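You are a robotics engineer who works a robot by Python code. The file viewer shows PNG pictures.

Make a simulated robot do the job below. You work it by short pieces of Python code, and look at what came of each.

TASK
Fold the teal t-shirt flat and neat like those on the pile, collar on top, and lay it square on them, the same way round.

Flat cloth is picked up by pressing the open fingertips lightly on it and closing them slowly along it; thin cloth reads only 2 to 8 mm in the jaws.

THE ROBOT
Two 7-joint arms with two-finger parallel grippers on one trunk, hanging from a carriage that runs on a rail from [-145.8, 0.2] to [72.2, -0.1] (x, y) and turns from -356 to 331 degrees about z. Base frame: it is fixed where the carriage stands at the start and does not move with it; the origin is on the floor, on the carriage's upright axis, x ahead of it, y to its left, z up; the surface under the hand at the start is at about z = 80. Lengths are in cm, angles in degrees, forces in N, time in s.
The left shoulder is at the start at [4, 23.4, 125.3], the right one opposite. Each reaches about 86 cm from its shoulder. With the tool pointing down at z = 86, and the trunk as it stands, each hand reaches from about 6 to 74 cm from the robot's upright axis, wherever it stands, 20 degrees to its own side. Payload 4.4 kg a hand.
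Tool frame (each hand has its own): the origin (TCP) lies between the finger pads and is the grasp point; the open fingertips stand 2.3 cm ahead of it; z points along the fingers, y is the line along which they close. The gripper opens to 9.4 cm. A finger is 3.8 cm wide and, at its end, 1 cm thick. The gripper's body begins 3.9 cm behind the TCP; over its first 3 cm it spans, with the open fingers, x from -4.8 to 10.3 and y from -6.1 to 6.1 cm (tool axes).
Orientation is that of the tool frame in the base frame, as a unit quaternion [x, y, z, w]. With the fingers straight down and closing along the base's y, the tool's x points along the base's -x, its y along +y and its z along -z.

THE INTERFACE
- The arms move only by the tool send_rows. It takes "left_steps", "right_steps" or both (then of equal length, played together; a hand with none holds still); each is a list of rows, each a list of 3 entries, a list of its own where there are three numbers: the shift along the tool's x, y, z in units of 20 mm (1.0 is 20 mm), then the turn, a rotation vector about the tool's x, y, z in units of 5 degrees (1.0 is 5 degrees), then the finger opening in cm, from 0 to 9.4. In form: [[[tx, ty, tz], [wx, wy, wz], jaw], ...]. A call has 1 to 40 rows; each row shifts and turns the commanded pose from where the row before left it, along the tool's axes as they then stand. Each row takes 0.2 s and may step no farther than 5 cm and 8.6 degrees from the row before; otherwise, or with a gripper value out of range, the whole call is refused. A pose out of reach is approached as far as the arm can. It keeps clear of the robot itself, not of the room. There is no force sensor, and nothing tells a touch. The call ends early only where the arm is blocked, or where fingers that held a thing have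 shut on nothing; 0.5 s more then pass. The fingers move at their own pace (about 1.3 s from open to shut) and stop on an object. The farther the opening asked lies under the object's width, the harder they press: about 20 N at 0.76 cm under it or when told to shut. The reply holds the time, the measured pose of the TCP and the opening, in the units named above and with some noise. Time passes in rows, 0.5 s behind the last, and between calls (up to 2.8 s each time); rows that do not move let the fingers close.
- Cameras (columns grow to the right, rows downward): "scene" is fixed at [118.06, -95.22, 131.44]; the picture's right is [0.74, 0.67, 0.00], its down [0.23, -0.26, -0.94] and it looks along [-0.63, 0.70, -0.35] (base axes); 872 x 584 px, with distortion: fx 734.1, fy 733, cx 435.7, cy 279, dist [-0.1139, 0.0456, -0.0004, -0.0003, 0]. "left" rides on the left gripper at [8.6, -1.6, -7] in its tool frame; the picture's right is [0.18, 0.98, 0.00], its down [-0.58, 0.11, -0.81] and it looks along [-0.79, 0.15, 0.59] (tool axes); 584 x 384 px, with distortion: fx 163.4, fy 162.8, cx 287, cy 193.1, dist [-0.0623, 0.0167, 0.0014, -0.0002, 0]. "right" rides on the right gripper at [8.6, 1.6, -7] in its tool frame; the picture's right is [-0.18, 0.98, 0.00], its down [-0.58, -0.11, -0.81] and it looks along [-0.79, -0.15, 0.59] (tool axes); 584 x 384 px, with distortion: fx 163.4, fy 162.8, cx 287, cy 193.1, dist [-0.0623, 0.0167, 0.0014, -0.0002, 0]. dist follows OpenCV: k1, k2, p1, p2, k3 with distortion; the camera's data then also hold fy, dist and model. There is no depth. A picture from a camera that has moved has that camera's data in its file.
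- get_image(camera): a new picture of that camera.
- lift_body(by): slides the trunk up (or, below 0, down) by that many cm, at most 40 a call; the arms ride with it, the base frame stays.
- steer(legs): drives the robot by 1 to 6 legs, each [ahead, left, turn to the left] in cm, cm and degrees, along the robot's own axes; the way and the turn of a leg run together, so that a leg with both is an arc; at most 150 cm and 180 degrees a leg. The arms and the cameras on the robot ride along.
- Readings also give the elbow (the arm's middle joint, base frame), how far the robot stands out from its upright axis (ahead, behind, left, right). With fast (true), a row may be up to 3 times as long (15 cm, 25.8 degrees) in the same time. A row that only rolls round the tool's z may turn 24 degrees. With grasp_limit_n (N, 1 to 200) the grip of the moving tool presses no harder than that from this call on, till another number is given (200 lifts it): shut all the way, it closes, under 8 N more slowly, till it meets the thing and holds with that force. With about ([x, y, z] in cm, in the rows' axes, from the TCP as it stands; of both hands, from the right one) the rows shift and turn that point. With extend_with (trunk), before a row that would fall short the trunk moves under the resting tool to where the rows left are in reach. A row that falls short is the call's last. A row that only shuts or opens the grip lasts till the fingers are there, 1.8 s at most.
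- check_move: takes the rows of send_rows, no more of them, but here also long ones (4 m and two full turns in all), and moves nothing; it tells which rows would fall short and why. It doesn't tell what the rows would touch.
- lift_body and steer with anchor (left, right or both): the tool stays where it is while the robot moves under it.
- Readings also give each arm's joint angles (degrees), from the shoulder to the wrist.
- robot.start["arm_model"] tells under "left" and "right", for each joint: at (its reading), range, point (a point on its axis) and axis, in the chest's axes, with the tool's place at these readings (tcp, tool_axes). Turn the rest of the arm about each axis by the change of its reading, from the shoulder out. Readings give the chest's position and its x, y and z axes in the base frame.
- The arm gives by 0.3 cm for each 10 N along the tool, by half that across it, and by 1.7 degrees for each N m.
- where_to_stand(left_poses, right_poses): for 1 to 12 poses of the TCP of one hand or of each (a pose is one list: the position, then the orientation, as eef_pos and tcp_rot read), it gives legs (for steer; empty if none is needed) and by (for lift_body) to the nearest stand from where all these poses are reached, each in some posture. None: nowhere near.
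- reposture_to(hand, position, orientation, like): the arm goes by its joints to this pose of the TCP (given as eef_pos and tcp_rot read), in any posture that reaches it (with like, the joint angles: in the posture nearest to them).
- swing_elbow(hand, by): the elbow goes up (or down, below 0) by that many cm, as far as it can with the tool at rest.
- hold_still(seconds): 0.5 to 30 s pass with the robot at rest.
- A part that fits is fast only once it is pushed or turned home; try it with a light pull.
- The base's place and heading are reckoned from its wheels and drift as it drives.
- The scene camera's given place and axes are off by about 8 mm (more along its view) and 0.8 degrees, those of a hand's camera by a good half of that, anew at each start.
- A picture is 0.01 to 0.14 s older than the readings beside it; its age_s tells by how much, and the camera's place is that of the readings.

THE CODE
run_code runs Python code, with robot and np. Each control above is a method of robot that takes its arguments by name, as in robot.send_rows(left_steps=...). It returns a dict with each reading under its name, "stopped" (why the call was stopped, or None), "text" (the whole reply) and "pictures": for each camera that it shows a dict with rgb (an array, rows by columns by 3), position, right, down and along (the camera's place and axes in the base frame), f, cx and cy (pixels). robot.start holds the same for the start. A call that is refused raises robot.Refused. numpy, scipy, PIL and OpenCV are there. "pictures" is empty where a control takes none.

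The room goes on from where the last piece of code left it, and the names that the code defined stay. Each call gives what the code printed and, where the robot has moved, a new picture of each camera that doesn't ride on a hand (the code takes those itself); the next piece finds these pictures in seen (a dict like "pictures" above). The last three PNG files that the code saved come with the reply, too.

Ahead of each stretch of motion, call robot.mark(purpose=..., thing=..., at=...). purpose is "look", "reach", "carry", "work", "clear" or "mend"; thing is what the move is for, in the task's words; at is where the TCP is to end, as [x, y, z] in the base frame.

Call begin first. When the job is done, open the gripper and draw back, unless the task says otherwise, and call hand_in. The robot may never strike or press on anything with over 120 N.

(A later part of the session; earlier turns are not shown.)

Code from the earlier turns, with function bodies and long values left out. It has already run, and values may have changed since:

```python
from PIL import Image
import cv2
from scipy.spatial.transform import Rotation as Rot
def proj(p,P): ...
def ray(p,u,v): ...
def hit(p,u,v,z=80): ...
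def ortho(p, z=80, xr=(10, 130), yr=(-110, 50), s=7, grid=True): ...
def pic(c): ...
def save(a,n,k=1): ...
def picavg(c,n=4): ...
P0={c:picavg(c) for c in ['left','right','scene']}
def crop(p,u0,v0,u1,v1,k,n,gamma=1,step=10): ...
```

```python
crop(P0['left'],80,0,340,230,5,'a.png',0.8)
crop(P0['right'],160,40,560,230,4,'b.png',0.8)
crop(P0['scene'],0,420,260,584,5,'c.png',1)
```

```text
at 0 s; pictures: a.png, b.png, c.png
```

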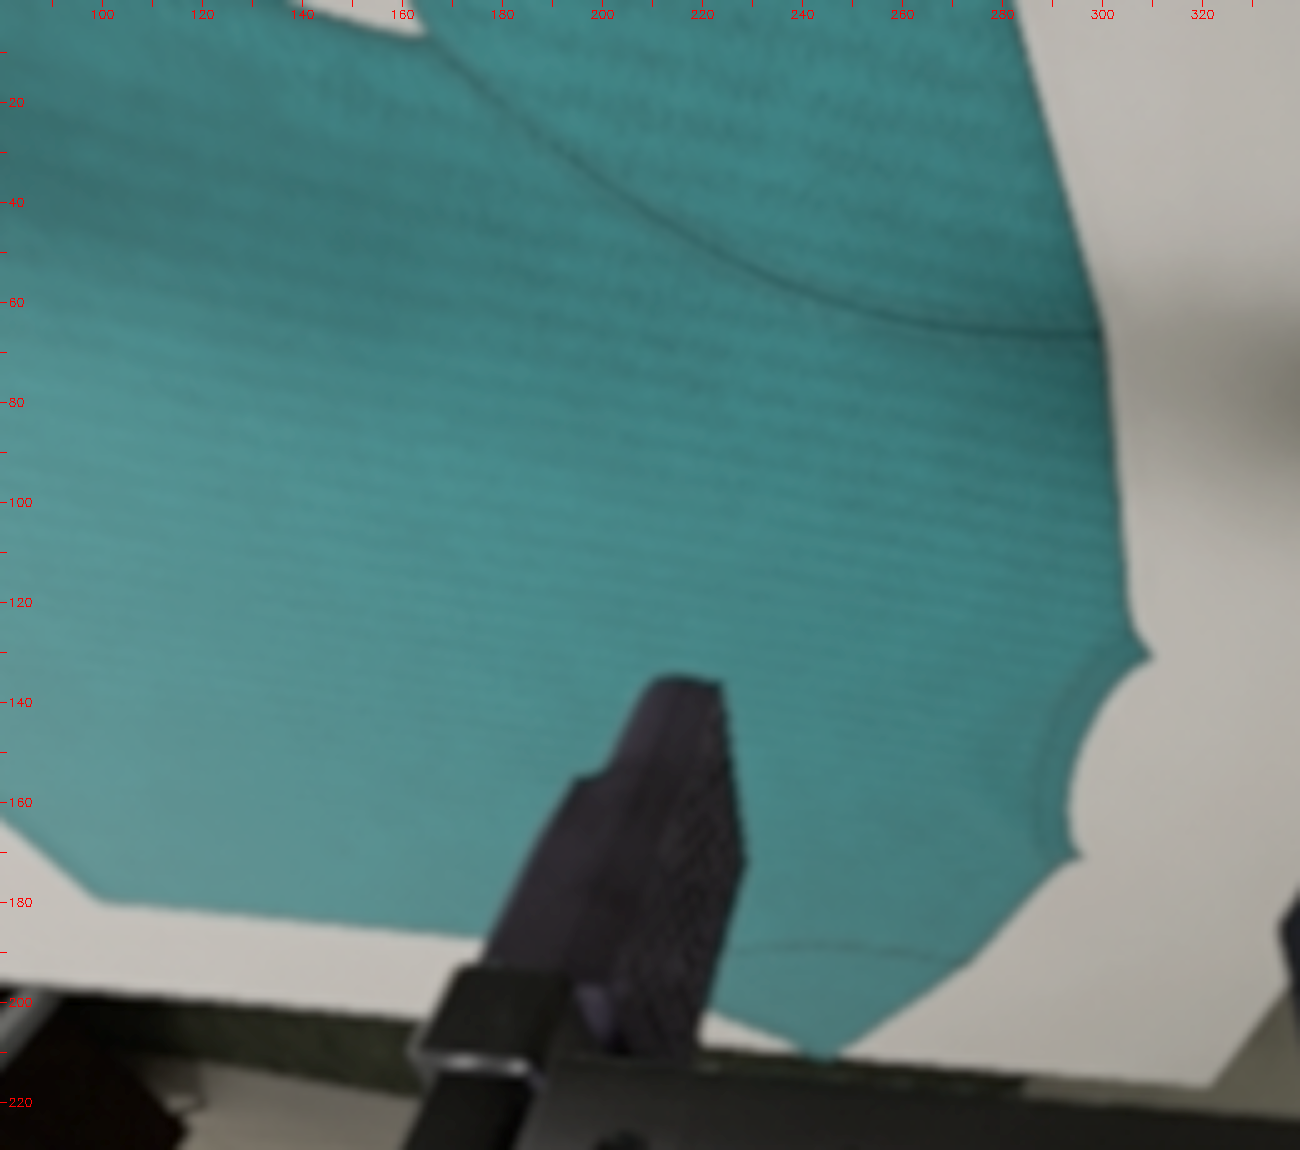

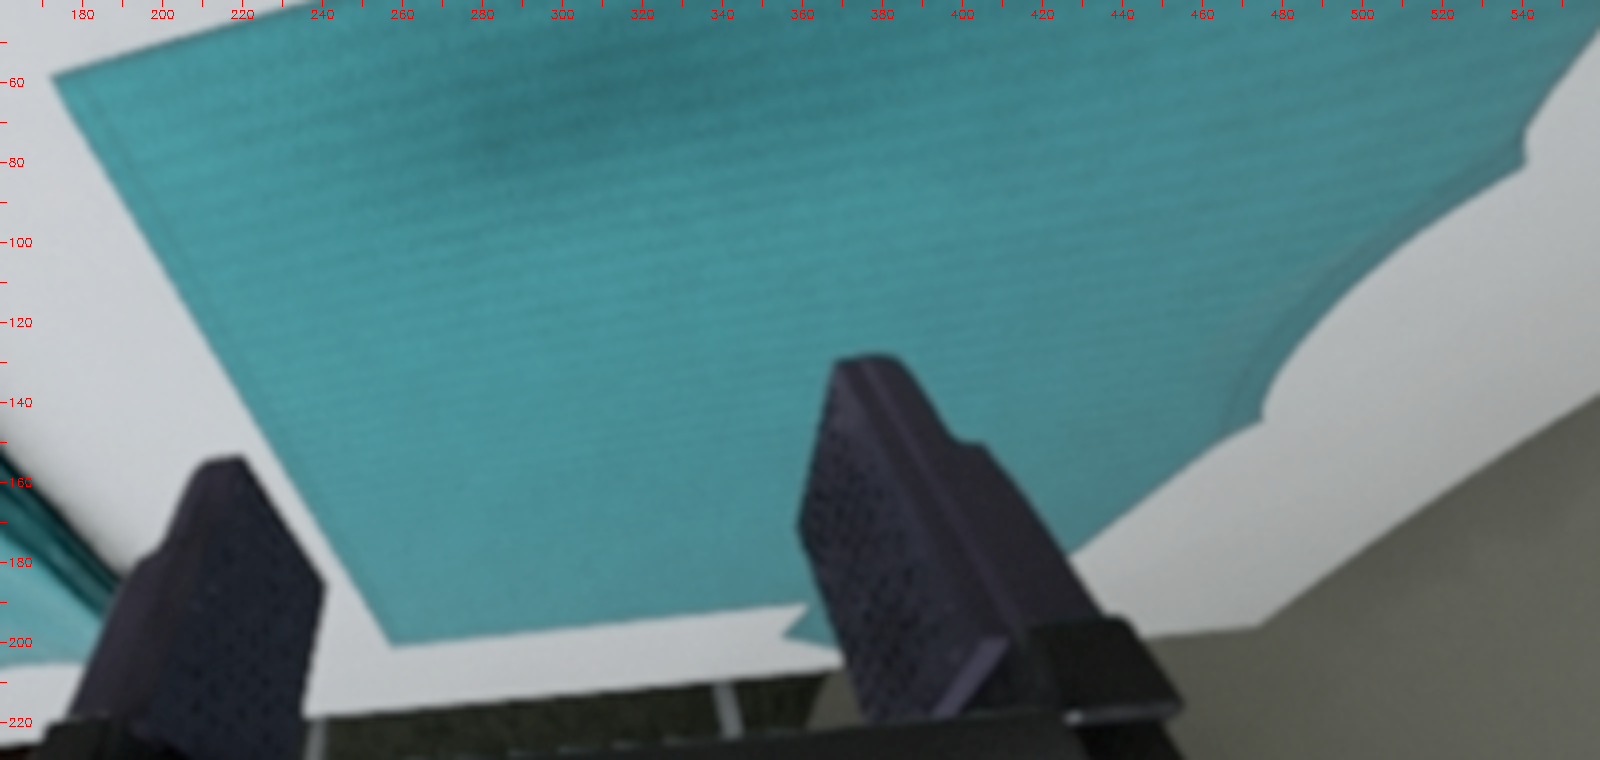

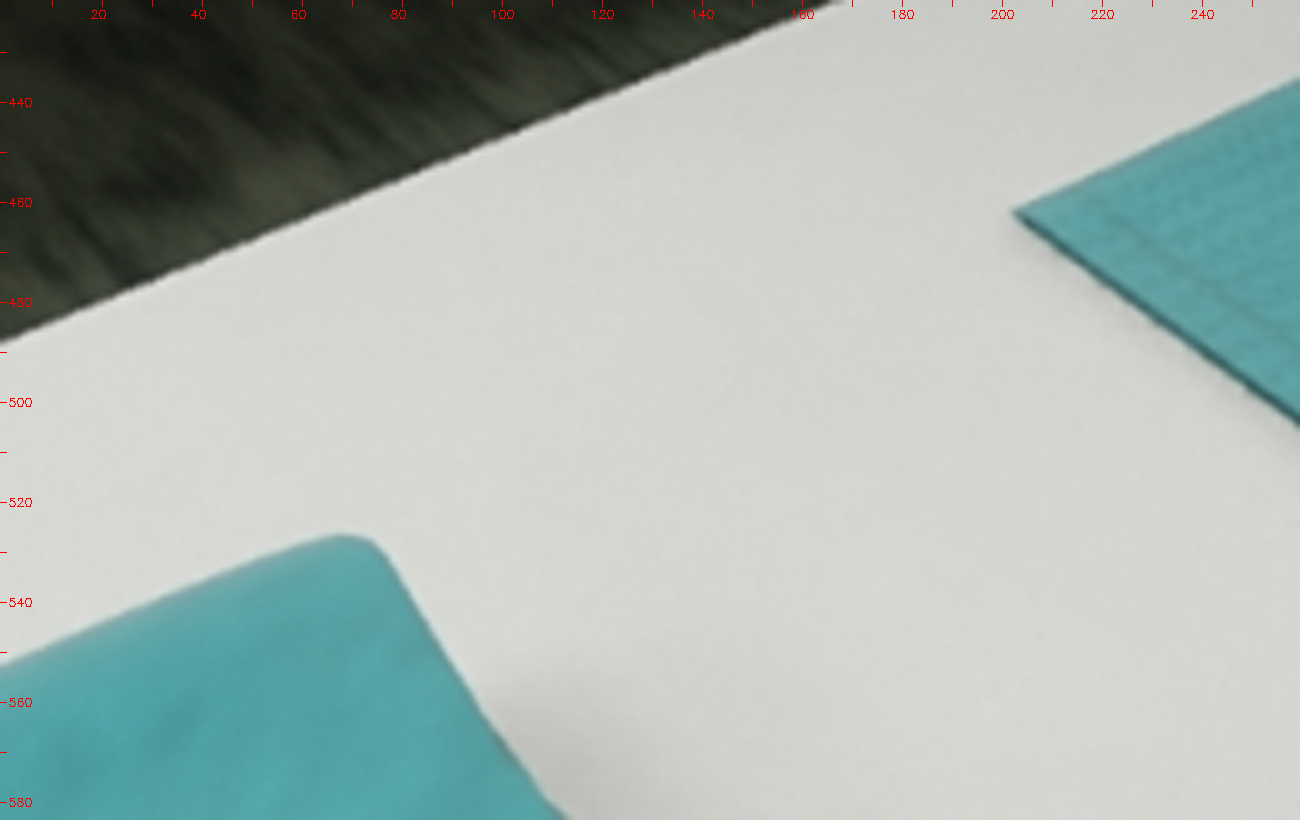

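```python
from scipy.optimize import least_squares
obs={'scene':{'tnl':(532.8,268.2),'ntip':(415.7,314.3),'ncuff':(397.5,350.3),'npit':(425.7,356.2),'nsh':(525.3,321.8),'ncol':(609.8,331.5),'fsh':(757.8,395.6),'fpit':(724.6,473.8),'fcuff':(754.9,494.9),'ftip':(860.2,470.9),'nhem':(201.9,461.9),'pile':(73,526.5)},
'left':{'npit':(165.1,6.9),'nsh':(300.3,66.5),'ncol':(310.3,130.9),'fcol':(296.3,170.9),'fsh':(273.5,192.1),'ftip':(244.5,212.1),'fhem':(99.5,179.7),'tfl':(321.5,216.9)},
'right':{'nhem':(172,58.5),'fhem':(257.5,201.3),'fpit':(361.5,190.3),'fcuff':(354.8,198.5),'ncol':(541.3,80.8),'fcol':(475.5,144.8),'tfl':(474.5,196.3),'pile':(113.8,127.4)}}
known=[((48.11,-42.14,108.35),(307.5,224.8)),((48.11,-31.74,108.3),(369.8,208.8)),((47.56,-2.01,108.15),(502.8,175.5)),((47.56,8.39,108.15),(539.9,166.1))]
names=sorted({n for c in obs for n in obs[c]})
cams=['scene','left','right']
def adj(p,d):
    # d: shift and turn in the camera's own axes
    A=np.array([p['right'],p['down'],p['along']]).T
    q=dict(p); q['position']=p['position']+A@d[:3]; B=A@Rot.from_rotvec(np.radians(d[3:])).as_matrix()
    q['right'],q['down'],q['along']=B.T; return q
x0=[0]*18+[80]
for n in names:
    c=[c for c in cams[::-1] if n in obs[c]][0]; x0+=list(hit(P0[c],*obs[c][n]))
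def res(x):
    r=[]; T=x[18]; pts=x[19:].reshape(-1,3)
    for i,c in enumerate(cams):
        d=x[6*i:6*i+6]; q=adj(P0[c],d); s=1 if c=='scene' else 0.55
        r+=list(d[:3]/(np.array([.6,.6,1.0])*s))+list(d[3:]/(0.6*s))
        for n,uv in obs[c].items(): r+=list((proj(q,pts[names.index(n)])-uv)/(0.8 if n!='pile' else 2))
        if c=='scene':
            for P,uv in known: r+=list((proj(q,P)-uv)/1.0)
    for n,P in zip(names,pts):
        if n=='pile': continue
        r.append((P[2]-T-(0 if n[0]=='t' else 0.3))/(0.02 if n[0]=='t' else 0.15))
    r.append((T-80)/1.0)
    return np.array(r)
sol=least_squares(res,np.array(x0,float)); x=sol.x
print(sol.cost, x[:18].reshape(3,6).round(2), x[18])
LM={n:P for n,P in zip(names,x[19:].reshape(-1,3))}
for n in names: print(n,LM[n].round(1))
CAL={c:x[6*i:6*i+6] for i,c in enumerate(cams)}
S=adj(P0['scene'],CAL['scene'])
print('wall',hit(S,165,337,0),hit(S,248,385,0))
for uv in [(237,137),(401,127)]:
    d=ray(S,*uv); 
    for X in (-9,0,9): t=(X-S['position'][0])/d[0]; print(uv,(S['position']+t*d).round(1))
d=ray(S,603,101)
for X in (100,104,108): t=(X-S['position'][0])/d[0]; print('panel',(S['position']+t*d).round(1))
```

```text
6.83382342536099 [[-0.46 -0.6  -0.33  0.62 -0.05  0.13]
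 [ 0.    0.   -0.7   0.04  0.2   0.01]
 [-0.06 -0.07  0.59 -0.11 -0.11  0.08]] 79.7851777242732
fcol [76.4 11.9 80.1]
fcuff [ 98.4 -18.7  80.1]
fhem [ 93.2 -58.2  80.1]
fpit [ 93.9 -16.7  80. ]
fsh [89.9  5.9 80. ]
ftip [107.   -5.5  80.2]
ncol [61.3 12.2 80.1]
ncuff [ 38.9 -18.1  80.1]
nhem [ 44.1 -58.1  80.1]
npit [ 44.  -16.7  80.1]
nsh [47.7  5.9 80.1]
ntip [30.3 -4.8 80.1]
pile [ 51.5 -76.9  85. ]
tfl [106.5  31.8  79.8]
tnl [30.7 32.3 79.8]
wall [-168.56862025   41.03004895    0.        ] [-102.89101163   40.32605115    0.        ]
(237, 137) [ -9.  -14.5 110.3]
(237, 137) [  0.  -20.3 111.8]
(237, 137) [  9.  -26.  113.4]
(401, 127) [ -9.   31.7 107.2]
(401, 127) [  0.   22.7 109. ]
(401, 127) [  9.   13.7 110.7]
panel [100.  -64.1 128.5]
panel [104.  -71.2 129.3]
panel [108.  -78.3 130.1]
at 0 s; pictures: none, as the robot has not moved
```

```python
def cpic(c,n=4): return adj(picavg(c,n),CAL[c])
Rr=adj(P0['right'],CAL['right'])
save(ortho(Rr,z=85,xr=(40,100),yr=(-120,-65),s=14),'b.png')
def Q(yaw=0,tilt=0,tdir=0):
    # tool down, turned by yaw about z; then fingertips leaned by tilt toward direction tdir (deg in base xy)
    R0=Rot.from_euler('z',yaw,degrees=True)*Rot.from_quat([0,1,0,0])
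    a=np.radians(tdir); ax=np.array([np.sin(a),-np.cos(a),0])
    return Rot.from_rotvec(ax*np.radians(tilt))*R0
print(Q(0,30,0).apply([0,0,1]))
def pose(p,R): return [float(v) for v in p]+[float(v) for v in R.as_quat()]
def wts(L=None,R=None):
    kw={}
    if L: kw['left_poses']=L
    if R: kw['right_poses']=R
    try:
        r=robot.where_to_stand(**kw); return r['text']
    except Exception as e: return 'ERR '+str(e)
for y,t in [(-85,0),(-90,0),(-93,0),(-96,20),(-100,30),(-102,45),(-104,60),(-107,75)]:
    print(y,t,wts(R=[pose((67,y,88),Q(-90,t,-90))]))
for y,t in [(-68,0),(-72,0),(-78,30),(-82,45),(-85,60)]:
    print('two',y,t,wts(L=[pose((83,y,88),Q(-90,t,-90))],R=[pose((53,y,88),Q(-90,t,-90))]))
```

```text
[ 0.5        0.        -0.8660254]
-85 0 legs: [[52.64, -0.07, 0.0]]
by: -20.0
-90 0 legs: [[60.14, -0.08, 0.0]]
by: -20.0
-93 0 legs: None
by: None
-96 20 legs: [[67.64, -0.1, 0.0], [0.0, 0.0, -15.0]]
by: -20.0
-100 30 legs: None
by: None
-102 45 legs: None
by: None
-104 60 legs: None
by: None
-107 75 legs: None
by: None
two -68 0 legs: [[67.64, -0.1, 0.0], [0.0, 0.0, -90.0]]
by: -20.0
two -72 0 legs: None
by: None
two -78 30 legs: [[67.64, -0.1, 0.0], [0.0, 0.0, -90.0]]
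by: -20.0
two -82 45 legs: None
by: None
two -85 60 legs: None
by: None
at 0 s; pictures: scene, b.png
```

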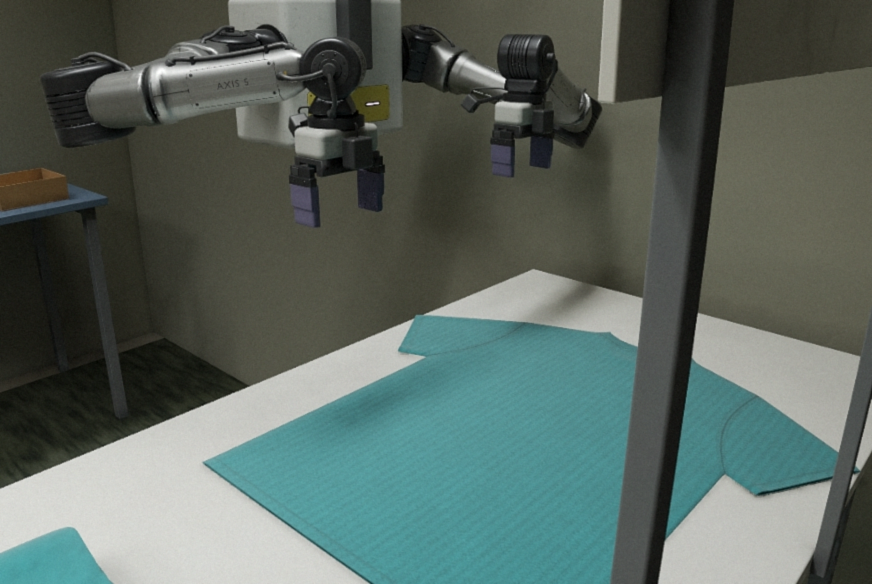

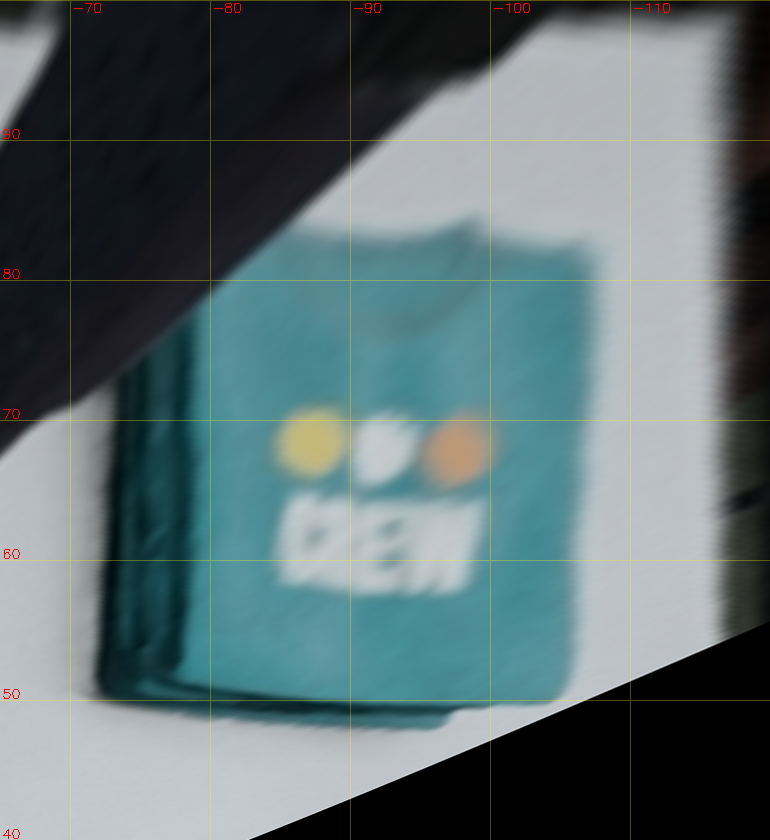

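```python
AM=robot.start['arm_model']
def fk(h,q,full=False):
    m=AM[h]; R=np.eye(3); t=np.zeros(3); pts=[]; axs=[]
    for i in range(7):
        a=np.array(m['axis'][i]); a=a/np.linalg.norm(a); p=np.array(m['point'][i])
        pts.append(R@p+t); axs.append(R@a)
        Ri=Rot.from_rotvec(a*np.radians(q[i]-m['at'][i])).as_matrix()
        t=R@(p-Ri@p)+t; R=R@Ri
    P=R@np.array(m['tcp'])+t; Rt=R@np.array(m['tool_axes']).T
    return (P,Rt,np.array(pts),np.array(axs)) if full else (P,Rt)
def tochest(st,p,R):
    Rc=Rot.from_euler('z',st[1],degrees=True)
    return Rc.inv().apply(np.array(p,float)-[st[0],0,st[2]]),(Rc.inv()*R).as_matrix()
def ik(h,st,p,R,q0=None,it=80,mar=2):
    # st=(x,heading,chest z)
    pc,Rc=tochest(st,p,R); rg=np.array(AM[h]['range']); lo=rg[:,0]+mar; hi=rg[:,1]-mar
    q=np.clip(np.array(AM[h]['at'] if q0 is None else q0,float),lo,hi)
    for k in range(it):
        P,Rt,pts,axs=fk(h,q,True)
        e=np.r_[pc-P,20*Rot.from_matrix(Rc@Rt.T).as_rotvec()]
        if np.linalg.norm(e)<0.02: break
        J=np.vstack([np.cross(axs,P-pts).T,20*axs.T]); 
        for _ in range(3):
            dq=J.T@np.linalg.solve(J@J.T+2*np.eye(6),e)
            bad=((q<=lo)&(dq<0))|((q>=hi)&(dq>0))
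            if not bad.any(): break
            J[:,bad]=0
        dq=np.degrees(dq); dq*=min(1,15/max(1e-9,abs(dq).max())); q=np.clip(q+dq,lo,hi)
    P,Rt,pts,axs=fk(h,q,True)
    e=np.r_[pc-P,20*Rot.from_matrix(Rc@Rt.T).as_rotvec()]
    el=Rot.from_euler('z',st[1],degrees=True).apply(pts[3])+[st[0],0,st[2]]
    return q,np.linalg.norm(e),el
for h in ['right']:
    for j4 in [2,5,10,15,20,25,30,40]:
        q=np.array(AM[h]['at']); q[3]=j4; P,Rt,pts,axs=fk(h,q,True); print(j4,np.linalg.norm(pts[5]-pts[1]).round(2),np.linalg.norm(P-pts[5]).round(2))
print(fk('right',[0]*7,True)[2].round(1),fk('right',[0]*7))
print(fk('left',[0]*7,True)[2].round(1),fk('left',[0]*7))
```

```text
2 70.11 16.2
5 70.21 16.2
10 70.29 16.2
15 70.23 16.2
20 70.03 16.2
25 69.71 16.2
30 69.25 16.2
40 67.94 16.2
[[  4.  -16.1   0. ]
 [  4.  -23.4   0. ]
 [  4.  -23.4 -11.2]
 [  7.1 -23.4 -37.5]
 [  4.  -23.4 -47.9]
 [  4.  -23.4 -70. ]
 [  4.  -23.4 -75.5]] (array([  3.99788116, -23.4381249 , -86.20703738]), array([[-1.00000065e+00,  8.77986109e-05,  1.65526373e-05],
       [ 8.42961302e-05,  1.00001290e+00, -6.82323992e-05],
       [-2.10581313e-05, -6.88609486e-05, -1.00001274e+00]]))
[[  4.   16.1   0. ]
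 [  4.   23.4   0. ]
 [  4.   23.4 -11.2]
 [  7.1  23.4 -37.4]
 [  4.   23.4 -47.9]
 [  4.   23.4 -70. ]
 [  4.   23.4 -75.5]] (array([  3.98125336,  23.41988075, -86.20103545]), array([[-1.00000422e+00,  5.78511726e-05,  2.46889508e-05],
       [ 5.85121138e-05,  1.00000185e+00,  3.75608386e-05],
       [-2.41167979e-05,  3.33822540e-05, -1.00000246e+00]]))
at 0 s; pictures: none, as the robot has not moved
```

```python
def tip2tcp(tip,R): return np.array(tip,float)-2.3*R.apply([0,0,1])
def foldpath(xin,y,xm,yaw,n=24,tilt=35,z0=80.0,z1=82.0,k=0.85,y1=None):
    d=xin-xm; out=[]
    for i in range(1,n+1):
        u=i/n; s=u*u*(3-2*u)*0.7+0.3*u; ph=np.pi*s
        R=Q(yaw,tilt*s,0 if d>0 else 180)
        tip=[xm+d*np.cos(ph),y+(0 if y1 is None else (y1-y)*s),z0+(z1-z0)*s+k*abs(d)*np.sin(ph)]
        out.append((tip2tcp(tip,R),R))
    return out
def test(h,st,path,q0=None,show=4):
    q=q0; worst=0
    for i,(p,R) in enumerate(path):
        q,e,el=ik(h,st,p,R,q); worst=max(worst,e)
        if i%show==0 or i==len(path)-1: print('  ',h,i,p.round(1),q.round(0),round(e,2),el.round(0))
    return q
for st in [(43,-15,125.3)]:
    print(st)
    test('left',st,[(np.array([102.2,-7,82.3]),Q(-90))]+foldpath(100.2,-7,83.3,-90),show=6)
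    test('right',st,[(np.array([91,-54.5,82.3]),Q(90))]+foldpath(89.2,-54.5,83.3,90),show=6)
for st in [(21,-15,125.3)]:
    print(st)
    test('left',st,[(np.array([35.4,-7,82.3]),Q(-90))]+foldpath(37.4,-7,54.3,-90),show=6)
    test('right',st,[(np.array([46.5,-54.5,82.3]),Q(90))]+foldpath(48.4,-54.5,54.3,90),show=6)
```

```text
(43, -15, 125.3)
   left 0 [102.2  -7.   82.3] [ 60.  15. -81.  63.  64. -77. -26.] 0.01 [ 86.  20. 107.]
   left 6 [97.2 -7.  90.5] [ 63.  23. -82.  89.  59. -86. -10.] 0.0 [ 87.  24. 110.]
   left 12 [82.6 -7.  97.6] [  64.   22.  -85.  122.   50. -104.   19.] 0.0 [ 87.  24. 110.]
   left 18 [68.1 -7.  91.5] [  63.    6. -111.  130.   37. -113.   50.] 0.0 [ 85.  14. 107.]
   left 24 [65.1 -7.  83.9] [  58.    0. -124.  121.   26. -112.   57.] 0.01 [ 82.  11. 104.]
   right 0 [ 91.  -54.5  82.3] [ 62.  41. -85.  56.  80. -67. -89.] 0.01 [ 61. -52. 112.]
   right 6 [ 88.  -54.5  85.4] [ 62.  52. -85.  74.  77. -63. -81.] 0.0 [ 56. -56. 114.]
   right 12 [ 82.6 -54.5  88.2] [ 59.  65. -83.  93.  70. -52. -72.] 0.0 [ 48. -59. 116.]
   right 18 [ 77.3 -54.5  86.4] [ 51.  74. -84. 103.  56. -35. -62.] 0.0 [ 42. -60. 117.]
   right 24 [ 76.1 -54.5  83.9] [ 44.  74. -83. 102.  43. -25. -52.] 0.02 [ 41. -60. 116.]
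(21, -15, 125.3)
   left 0 [35.4 -7.  82.3] [  43.   10. -107.  122.   38.  -96.   42.] 0.01 [56. 19. 97.]
   left 6 [40.4 -7.  90.5] [ 50.  14. -95. 129.  56. -99.  38.] 0.0 [ 60.  20. 101.]
   left 12 [55.  -7.  97.6] [ 60.  23. -78. 116.  82. -97.  15.] 0.0 [ 64.  25. 108.]
   left 18 [69.5 -7.  91.5] [ 61.  20. -76.  80.  90. -97. -17.] 0.0 [ 64.  23. 108.]
   left 24 [72.5 -7.  83.9] [ 58.  12. -77.  56.  90. -96. -34.] 0.02 [ 63.  18. 106.]
   right 0 [ 46.5 -54.5  82.3] [ 54.  74. -91. 101.  70. -57. -71.] 0.0 [ 20. -60. 117.]
   right 6 [ 49.6 -54.5  85.4] [ 59.  70. -90.  98.  76. -69. -74.] 0.0 [ 23. -60. 117.]
   right 12 [ 55.  -54.5  88.2] [ 65.  59. -89.  86.  82. -86. -78.] 0.0 [ 30. -58. 116.]
   right 18 [ 60.3 -54.5  86.4] [ 67.  45. -91.  62.  85. -95. -86.] 0.0 [ 38. -54. 114.]
   right 24 [ 61.5 -54.5  83.9] [ 65.  36. -93.  47.  85. -99. -92.] 0.01 [ 42. -50. 112.]
at 0 s; pictures: none, as the robot has not moved
```

```python
from scipy.spatial.transform import Slerp
CMD={}; JAW={'left':9.4,'right':9.4}; LAST=[robot.start]
def sync(r,hands=('left','right')):
    LAST[0]=r
    for h in hands: CMD[h]=(np.array(r[h+'_eef_pos'],float),Rot.from_quat(r[h+'_tcp_rot']))
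def brief(r):
    print('t',r['t'],'stopped',r['stopped'],'base',r['robot x, y, heading'],'chest',r['chest position'],'out',r['stands out'])
    for h in ('left','right'):
        p=np.array(r[h+'_eef_pos']); R=Rot.from_quat(r[h+'_tcp_rot'])
        e=(p-CMD[h][0]).round(2) if h in CMD else None
        ang=np.degrees((CMD[h][1].inv()*R).magnitude()).round(1) if h in CMD else None
        print(' ',h,p,'err',e,ang,'gap',r[h+'_finger_gap'],'q',r[h+'_joint angles'],'elbow',r[h+'_elbow'])
def mkrows(h,path):
    p,R=CMD[h]; rows=[]
    for (p1,R1,j) in path:
        t=R.inv().apply(np.array(p1)-p)/2.0; w=np.degrees((R.inv()*R1).as_rotvec())/5.0
        rows.append([[float(round(v,5)) for v in t],[float(round(v,5)) for v in w],float(round(j,2))]); p,R=np.array(p1,float),R1
    return rows
def chk(L=None,R=None):
    kw={}
    if L: kw['left_steps']=mkrows('left',L)
    if R: kw['right_steps']=mkrows('right',R)
    r=robot.check_move(**kw); print(r['text']); return r
def go(L=None,R=None,**k):
    kw=dict(k)
    if L: kw['left_steps']=mkrows('left',L)
    if R: kw['right_steps']=mkrows('right',R)
    r=robot.send_rows(**kw); LAST[0]=r
    for h,P in (('left',L),('right',R)):
        if P: CMD[h]=(np.array(P[-1][0],float),P[-1][1]); JAW[h]=P[-1][2]
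    brief(r)
    if r['stopped']: print(r['text']); sync(r)
    return r
def ease(u): return 0.75*u*u*(3-2*u)+0.25*u
def seg(a,b,n,ja,jb=None,via=None,e=ease):
    # a,b: (p,R); via: Bezier control points
    if jb is None: jb=ja
    sl=Slerp([0,1],Rot.concatenate([a[1],b[1]])); out=[]
    C=[np.array(a[0],float)]+[np.array(v,float) for v in (via or [])]+[np.array(b[0],float)]
    for i in range(1,n+1):
        s=min(1,e(i/n)); P=C
        while len(P)>1: P=[P[k]*(1-s)+P[k+1]*s for k in range(len(P)-1)]
        # the jaws move in steps of at least 0.35 cm
        m=max(1,min(n,int(abs(jb-ja)/0.35))); j=ja+(jb-ja)*np.ceil(i/n*m-1e-9)/m
        out.append((P[0],sl(s),j))
    return out
robot.mark(purpose='reach',thing='teal t-shirt (far sleeve and far hem corner)',at=[102.2,-7,82.3])
c,s_=np.cos(np.radians(15)),np.sin(np.radians(15))
r=robot.steer(legs=[[0,0,-15.3],[43*c,43*s_,0]]); sync(r); brief(r)
PA={c:cpic(c) for c in ['left','right']}
for c in PA: save(ortho(PA[c],z=80,xr=(70,120),yr=(-80,20),s=12),f'o_{c}.png')
```

```text
t 3.9 stopped None base [43.62, 0.34, -15.6] chest [43.48, -0.05, 125.28] out [54.0, 9.0, 39.0, 64.0]
  left [ 90.16  -9.74 110.47] err [0. 0. 0.] 0.0 gap 9.39 q [69.1, 17.2, -61.7, 104.4, 74.3, -115.0, 78.5] elbow [89.3, 20.3, 113.6]
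  right [ 79.91 -48.55 110.63] err [0. 0. 0.] 0.0 gap 9.39 q [79.2, 65.5, -73.7, 108.5, 87.6, -97.7, 42.2] elbow [49.7, -60.2, 122.7]
at 4 s; pictures: scene, o_left.png, o_right.png
```

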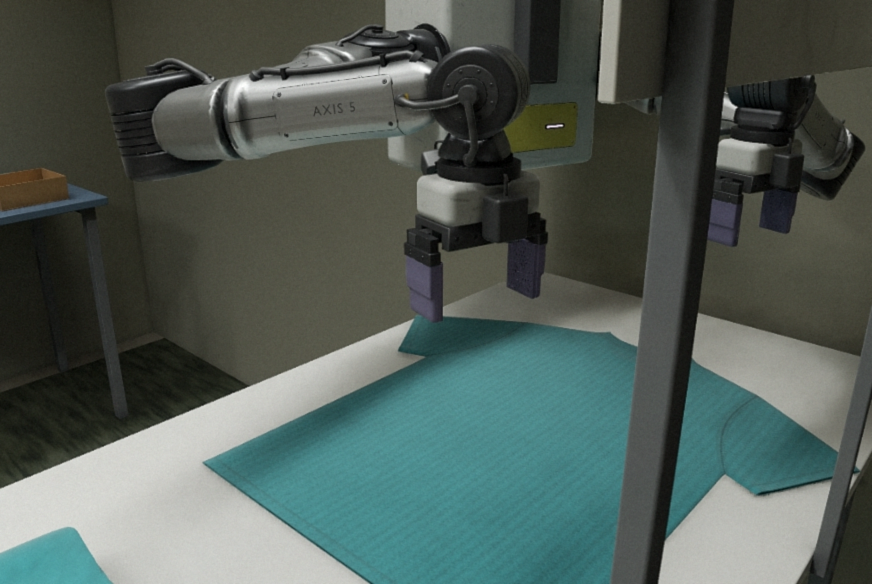

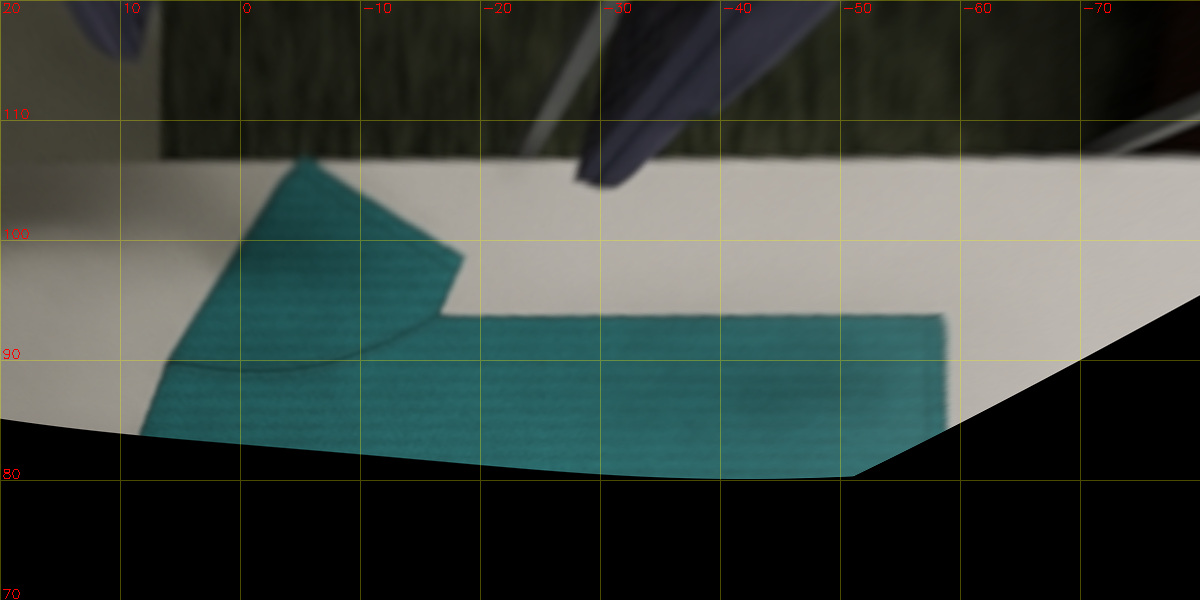

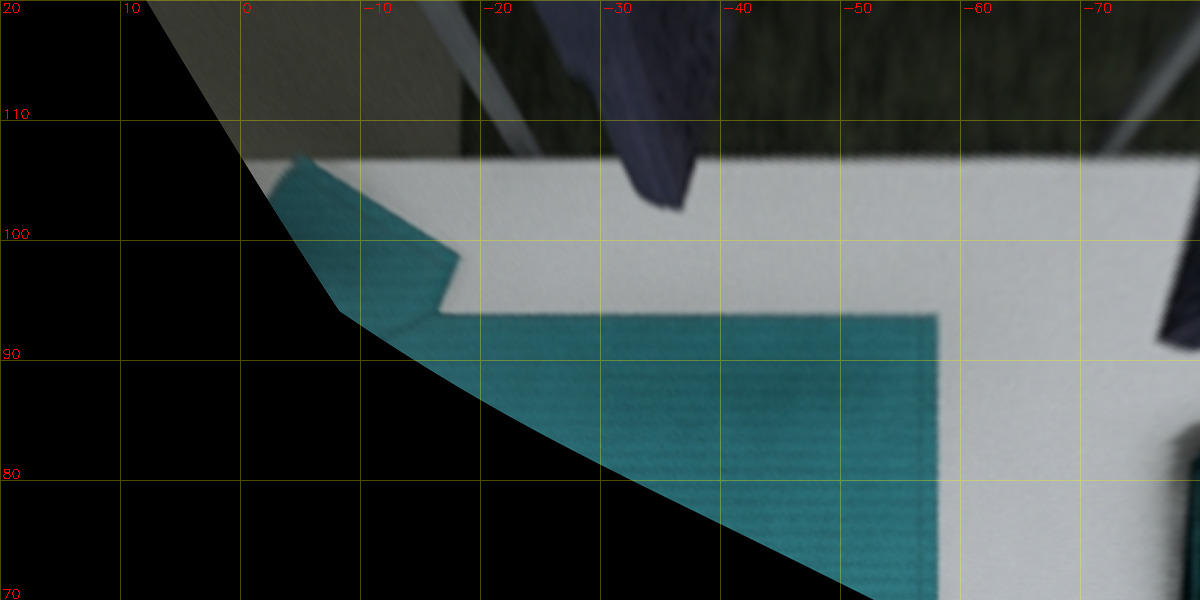

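```python
L=seg(CMD['left'],((102.0,-7.2,85.0),Q(-90)),14,9.4,4.2,via=[(101,-7.2,97)])
R=seg(CMD['right'],((91.1,-54.8,85.0),Q(90)),14,9.4,4.2,via=[(91,-54.8,97)])
chk(L,R)
r=go(L,R)
PB={c:cpic(c) for c in ['left','right']}
for c in PB: crop(PB[c],100,0,480,260,3,f'h_{c}.png',0.75,20)
a=ortho(PB['left'],z=80.1,xr=(85,112),yr=(-22,3),s=24); b=ortho(PB['right'],z=80.1,xr=(77,104),yr=(-65,-40),s=24)
save(np.hstack([a,b]),'o.png')
```

```text
every row is in reach
Traceback (most recent call last):
  File "code11", line 5, in <module>
    r=go(L,R)
  File "code10", line 29, in go
    r=robot.send_rows(**kw); LAST[0]=r
Refused: row 5 steps farther than a row can; nothing moved
at 4 s; pictures: scene
```

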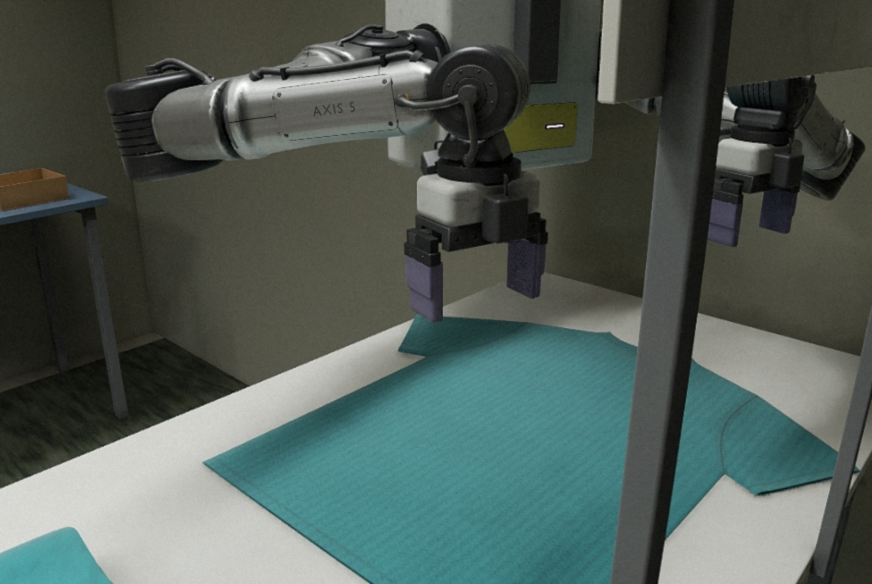

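```python
L=seg(CMD['left'],((102.0,-7.2,85.0),Q(-90)),18,9.4,4.2,via=[(101,-7.2,97)])
R=seg(CMD['right'],((91.1,-54.8,85.0),Q(90)),18,9.4,4.2,via=[(91,-54.8,97)])
r=go(L,R)
PB={c:cpic(c) for c in ['left','right']}
for c in PB: crop(PB[c],100,0,480,260,3,f'h_{c}.png',0.75,20)
a=ortho(PB['left'],z=80.1,xr=(85,112),yr=(-22,3),s=24); b=ortho(PB['right'],z=80.1,xr=(77,104),yr=(-65,-40),s=24)
save(np.hstack([a,b]),'o.png')
```

```text
t 8.0 stopped None base [43.65, 0.35, -15.6] chest [43.48, -0.05, 125.19] out [66.0, 9.0, 40.0, 54.0]
  left [101.99  -7.25  84.99] err [-0.01 -0.05 -0.01] 0.4 gap 4.22 q [64.7, 18.4, -87.4, 69.6, 69.2, -76.5, -21.2] elbow [87.9, 21.1, 109.7]
  right [ 91.01 -54.78  84.98] err [-0.09  0.02 -0.02] 0.2 gap 4.18 q [63.7, 43.1, -83.4, 60.8, 78.8, -70.8, -87.2] elbow [60.4, -53.3, 112.5]
at 8 s; pictures: scene, h_left.png, h_right.png, o.png
```

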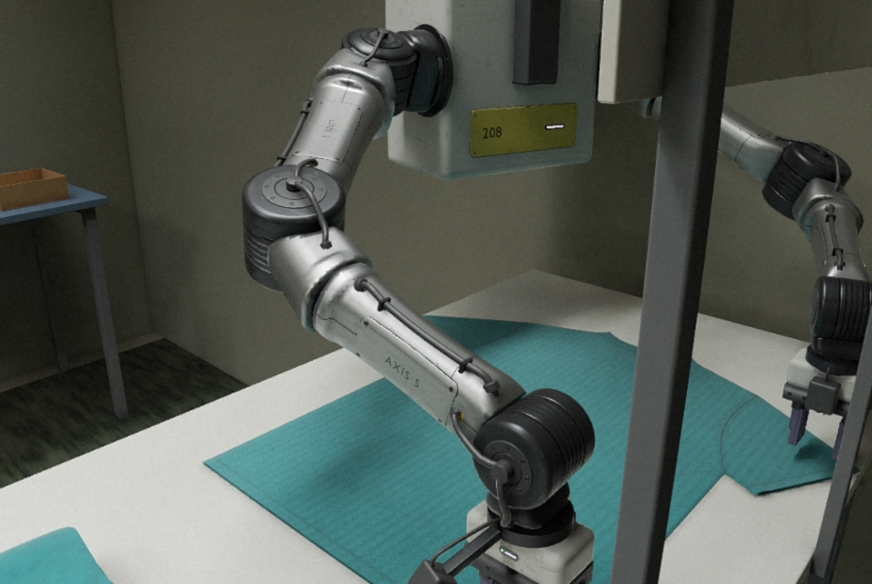

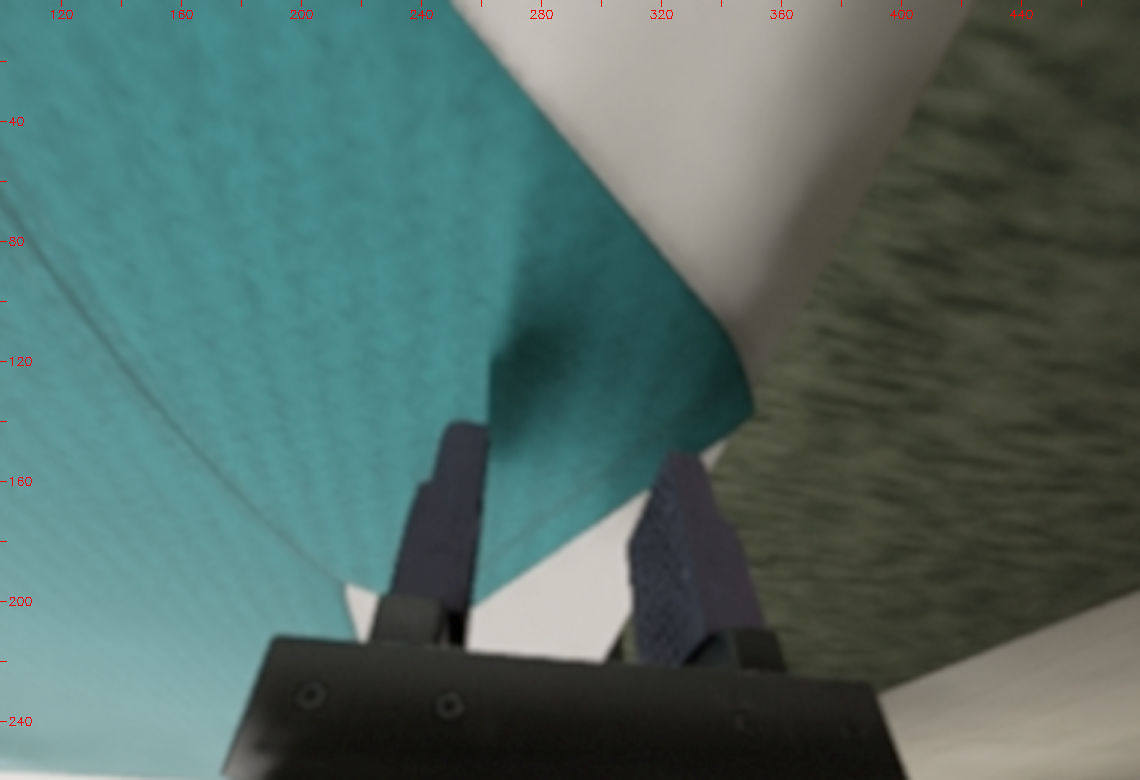

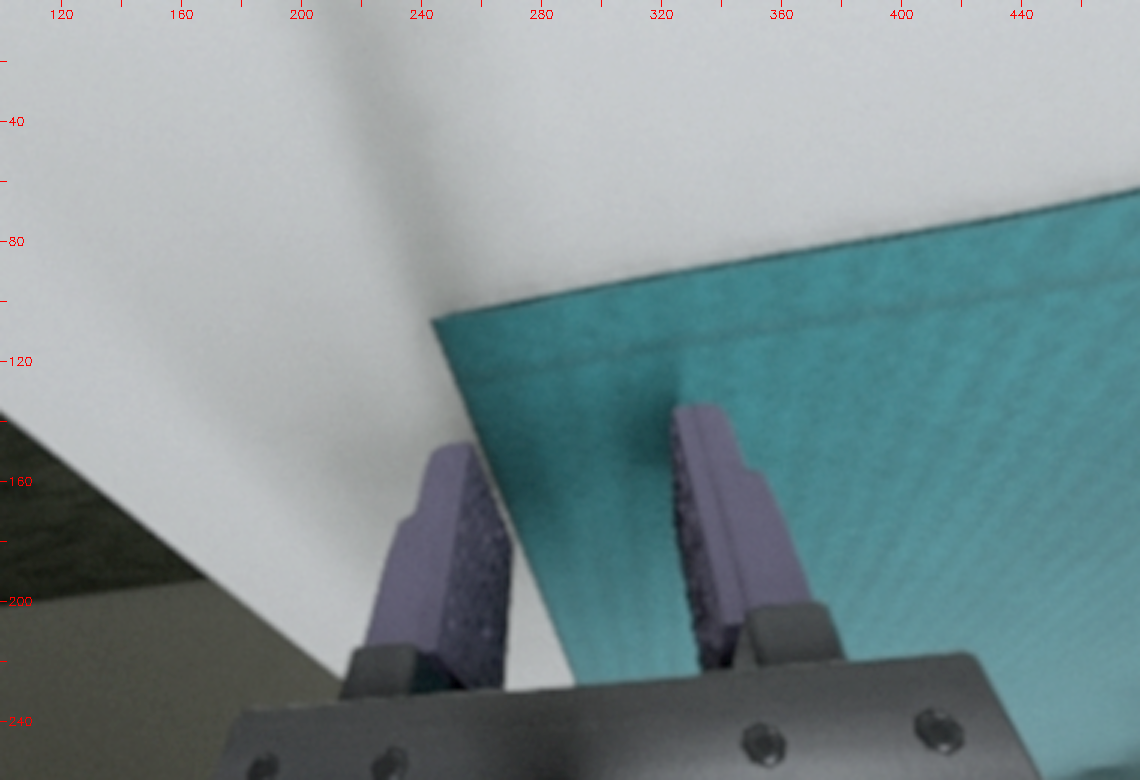

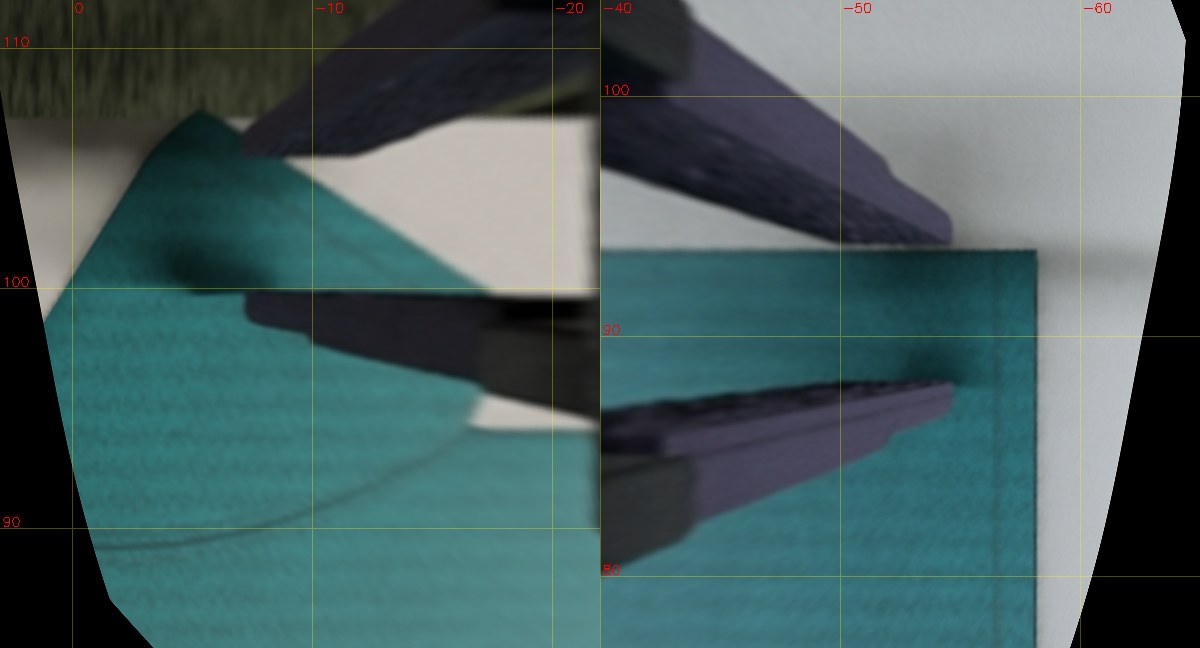

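```python
L=seg(CMD['left'],((102.1,-7.2,82.1),Q(-90)),5,4.2)
R=seg(CMD['right'],((91.0,-54.8,82.1),Q(90)),5,4.2)
r=go(L,R)
def hands(n='h.png',box=(180,60,400,240),k=3,g=0.75):
    ims=[]
    for c in ['left','right']:
        p=cpic(c,3); a=p['rgb'][box[1]:box[3],box[0]:box[2]]; a=cv2.resize(a,None,fx=k,fy=k,interpolation=cv2.INTER_CUBIC)
        ims.append((255*(a/255.)**g).astype(np.uint8)[::-1,::-1])
    save(np.hstack(ims),n)
hands()
```

```text
t 9.3 stopped None base [43.64, 0.34, -15.6] chest [43.53, -0.08, 125.24] out [66.0, 9.0, 39.0, 53.0]
  left [102.14  -7.31  82.5 ] err [ 0.04 -0.11  0.4 ] 0.4 gap 4.18 q [62.7, 17.0, -87.6, 65.9, 68.1, -74.1, -22.9] elbow [87.3, 20.3, 108.5]
  right [ 91.1  -54.89  82.45] err [ 0.1  -0.09  0.35] 0.3 gap 4.22 q [61.6, 40.9, -83.0, 56.3, 78.6, -68.6, -89.2] elbow [61.0, -52.3, 111.1]
at 9 s; pictures: scene, h.png
```

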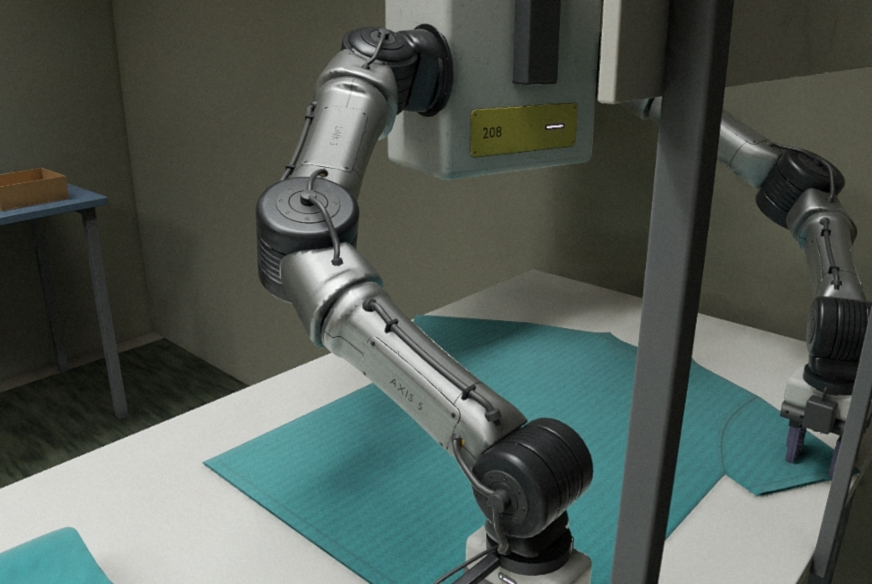

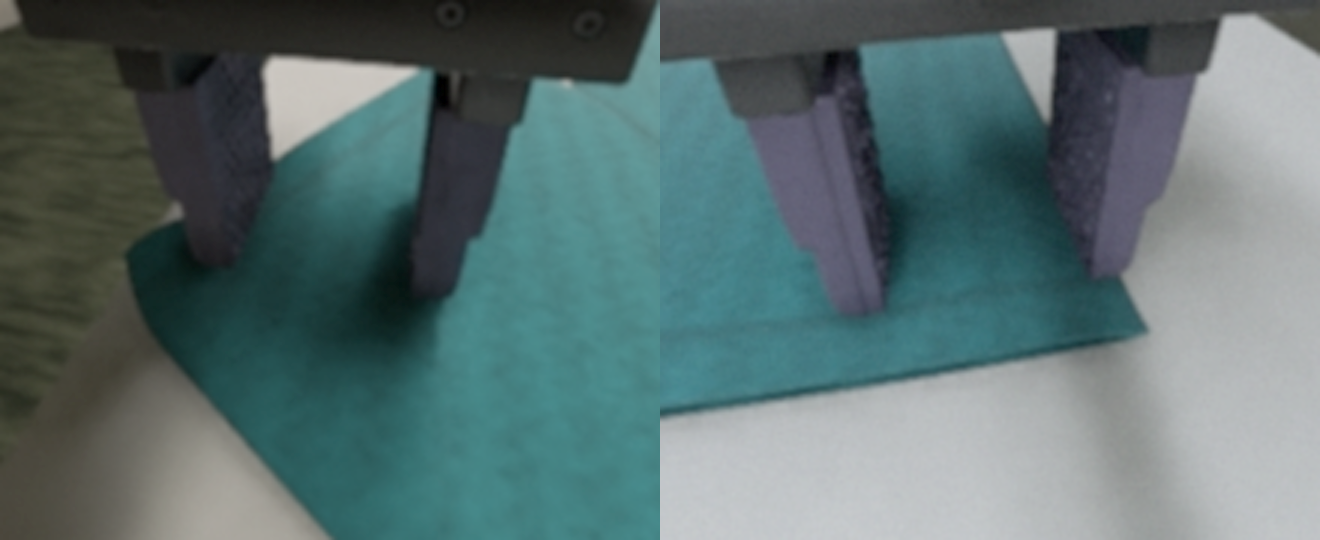

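```python
def pinch(h,dirv,z,g0,steps,frac=1.0):
    p,R=CMD[h]; out=[]; dirv=np.array(dirv,float)
    for g in steps:
        q=p+dirv*frac*(g0-max(g,0.5))/2; q[2]=z; out.append((q,R,g))
    return out
st=[3.8,3.4,3.0,2.6,2.2,1.8,1.4,0.8,0,0,0]
r=go(pinch('left',(-1,0,0),82.27,4.2,st),pinch('right',(-1,0,0),82.25,4.2,st))
hands()
```

```text
t 11.6 stopped None base [43.65, 0.34, -15.6] chest [43.56, -0.07, 125.3] out [64.0, 9.0, 39.0, 54.0]
  left [100.43  -7.28  82.54] err [ 0.18 -0.08  0.27] 0.3 gap 0.46 q [62.1, 18.2, -88.0, 70.3, 66.8, -74.9, -19.6] elbow [87.1, 21.2, 108.3]
  right [ 89.37 -54.79  82.49] err [0.22 0.01 0.24] 0.2 gap 0.8 q [61.3, 44.2, -84.5, 62.0, 78.6, -67.6, -86.4] elbow [59.3, -53.6, 111.6]
at 12 s; pictures: scene, h.png
```

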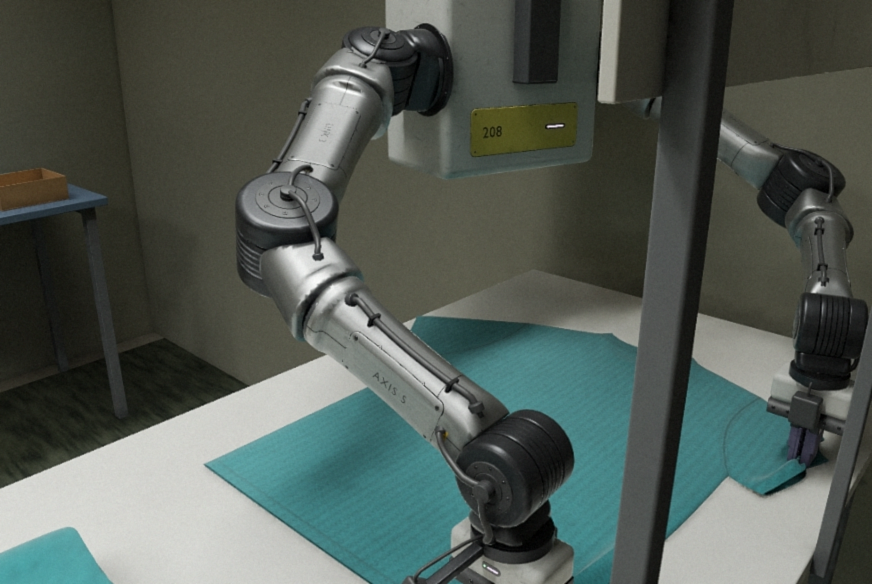

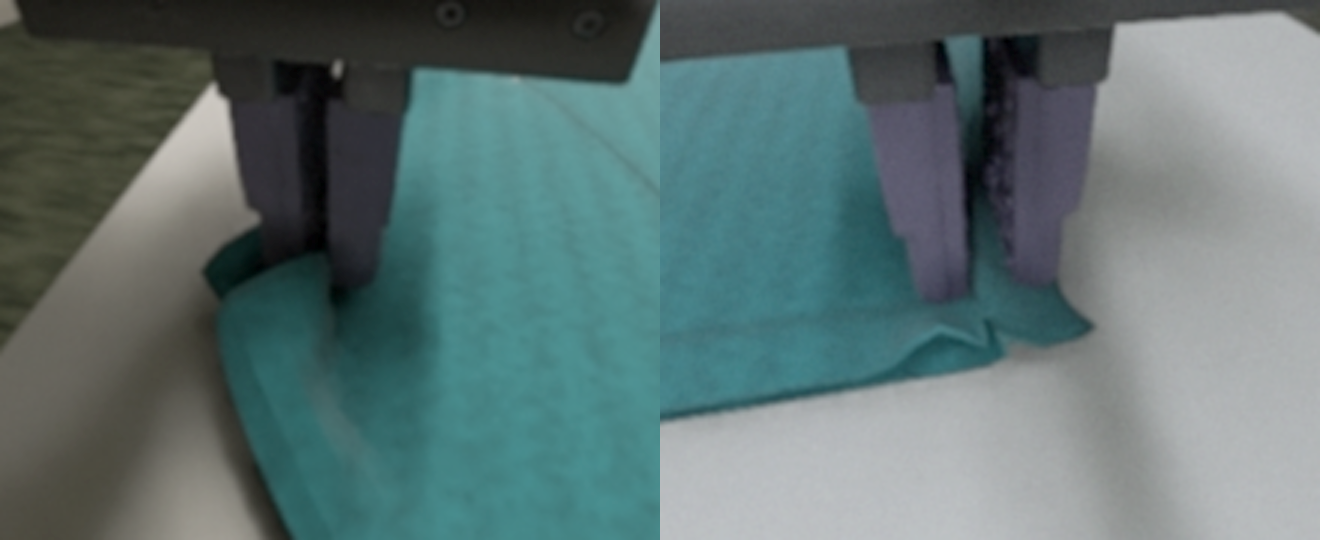

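```python
robot.mark(purpose='work',thing='teal t-shirt (fold the far side in)',at=[65.5,-7.2,84])
FL=[(p,R,0) for p,R in foldpath(100.2,-7.2,83.3,-90,n=22,tilt=35,z0=80.2,z1=82.2)]
FR=[(p,R,0) for p,R in foldpath(89.2,-54.8,83.3,90,n=22,tilt=35,z0=80.2,z1=82.2,k=0.8)]
r=go(FL[:13],FR[:13])
PB={c:cpic(c) for c in ['left','right']}
for c in PB: save((255*(PB[c]['rgb'][::-1,::-1]/255.)**0.75).astype(np.uint8),f'h_{c}.png',2)
```

```text
t 15.0 stopped None base [43.65, 0.34, -15.6] chest [43.48, -0.06, 125.37] out [54.0, 9.0, 38.0, 64.0]
  left [76.18 -7.22 96.92] err [ 0.04 -0.02  0.01] 0.2 gap 0.42 q [73.7, 16.0, -101.9, 129.7, 50.9, -101.9, 39.9] elbow [89.5, 19.1, 114.4]
  right [ 80.2  -54.8   87.97] err [-0.05  0.    0.01] 0.3 gap 0.46 q [54.2, 69.3, -81.2, 98.2, 65.7, -46.7, -70.3] elbow [44.8, -60.0, 116.3]
at 17 s; pictures: scene, h_left.png, h_right.png
```

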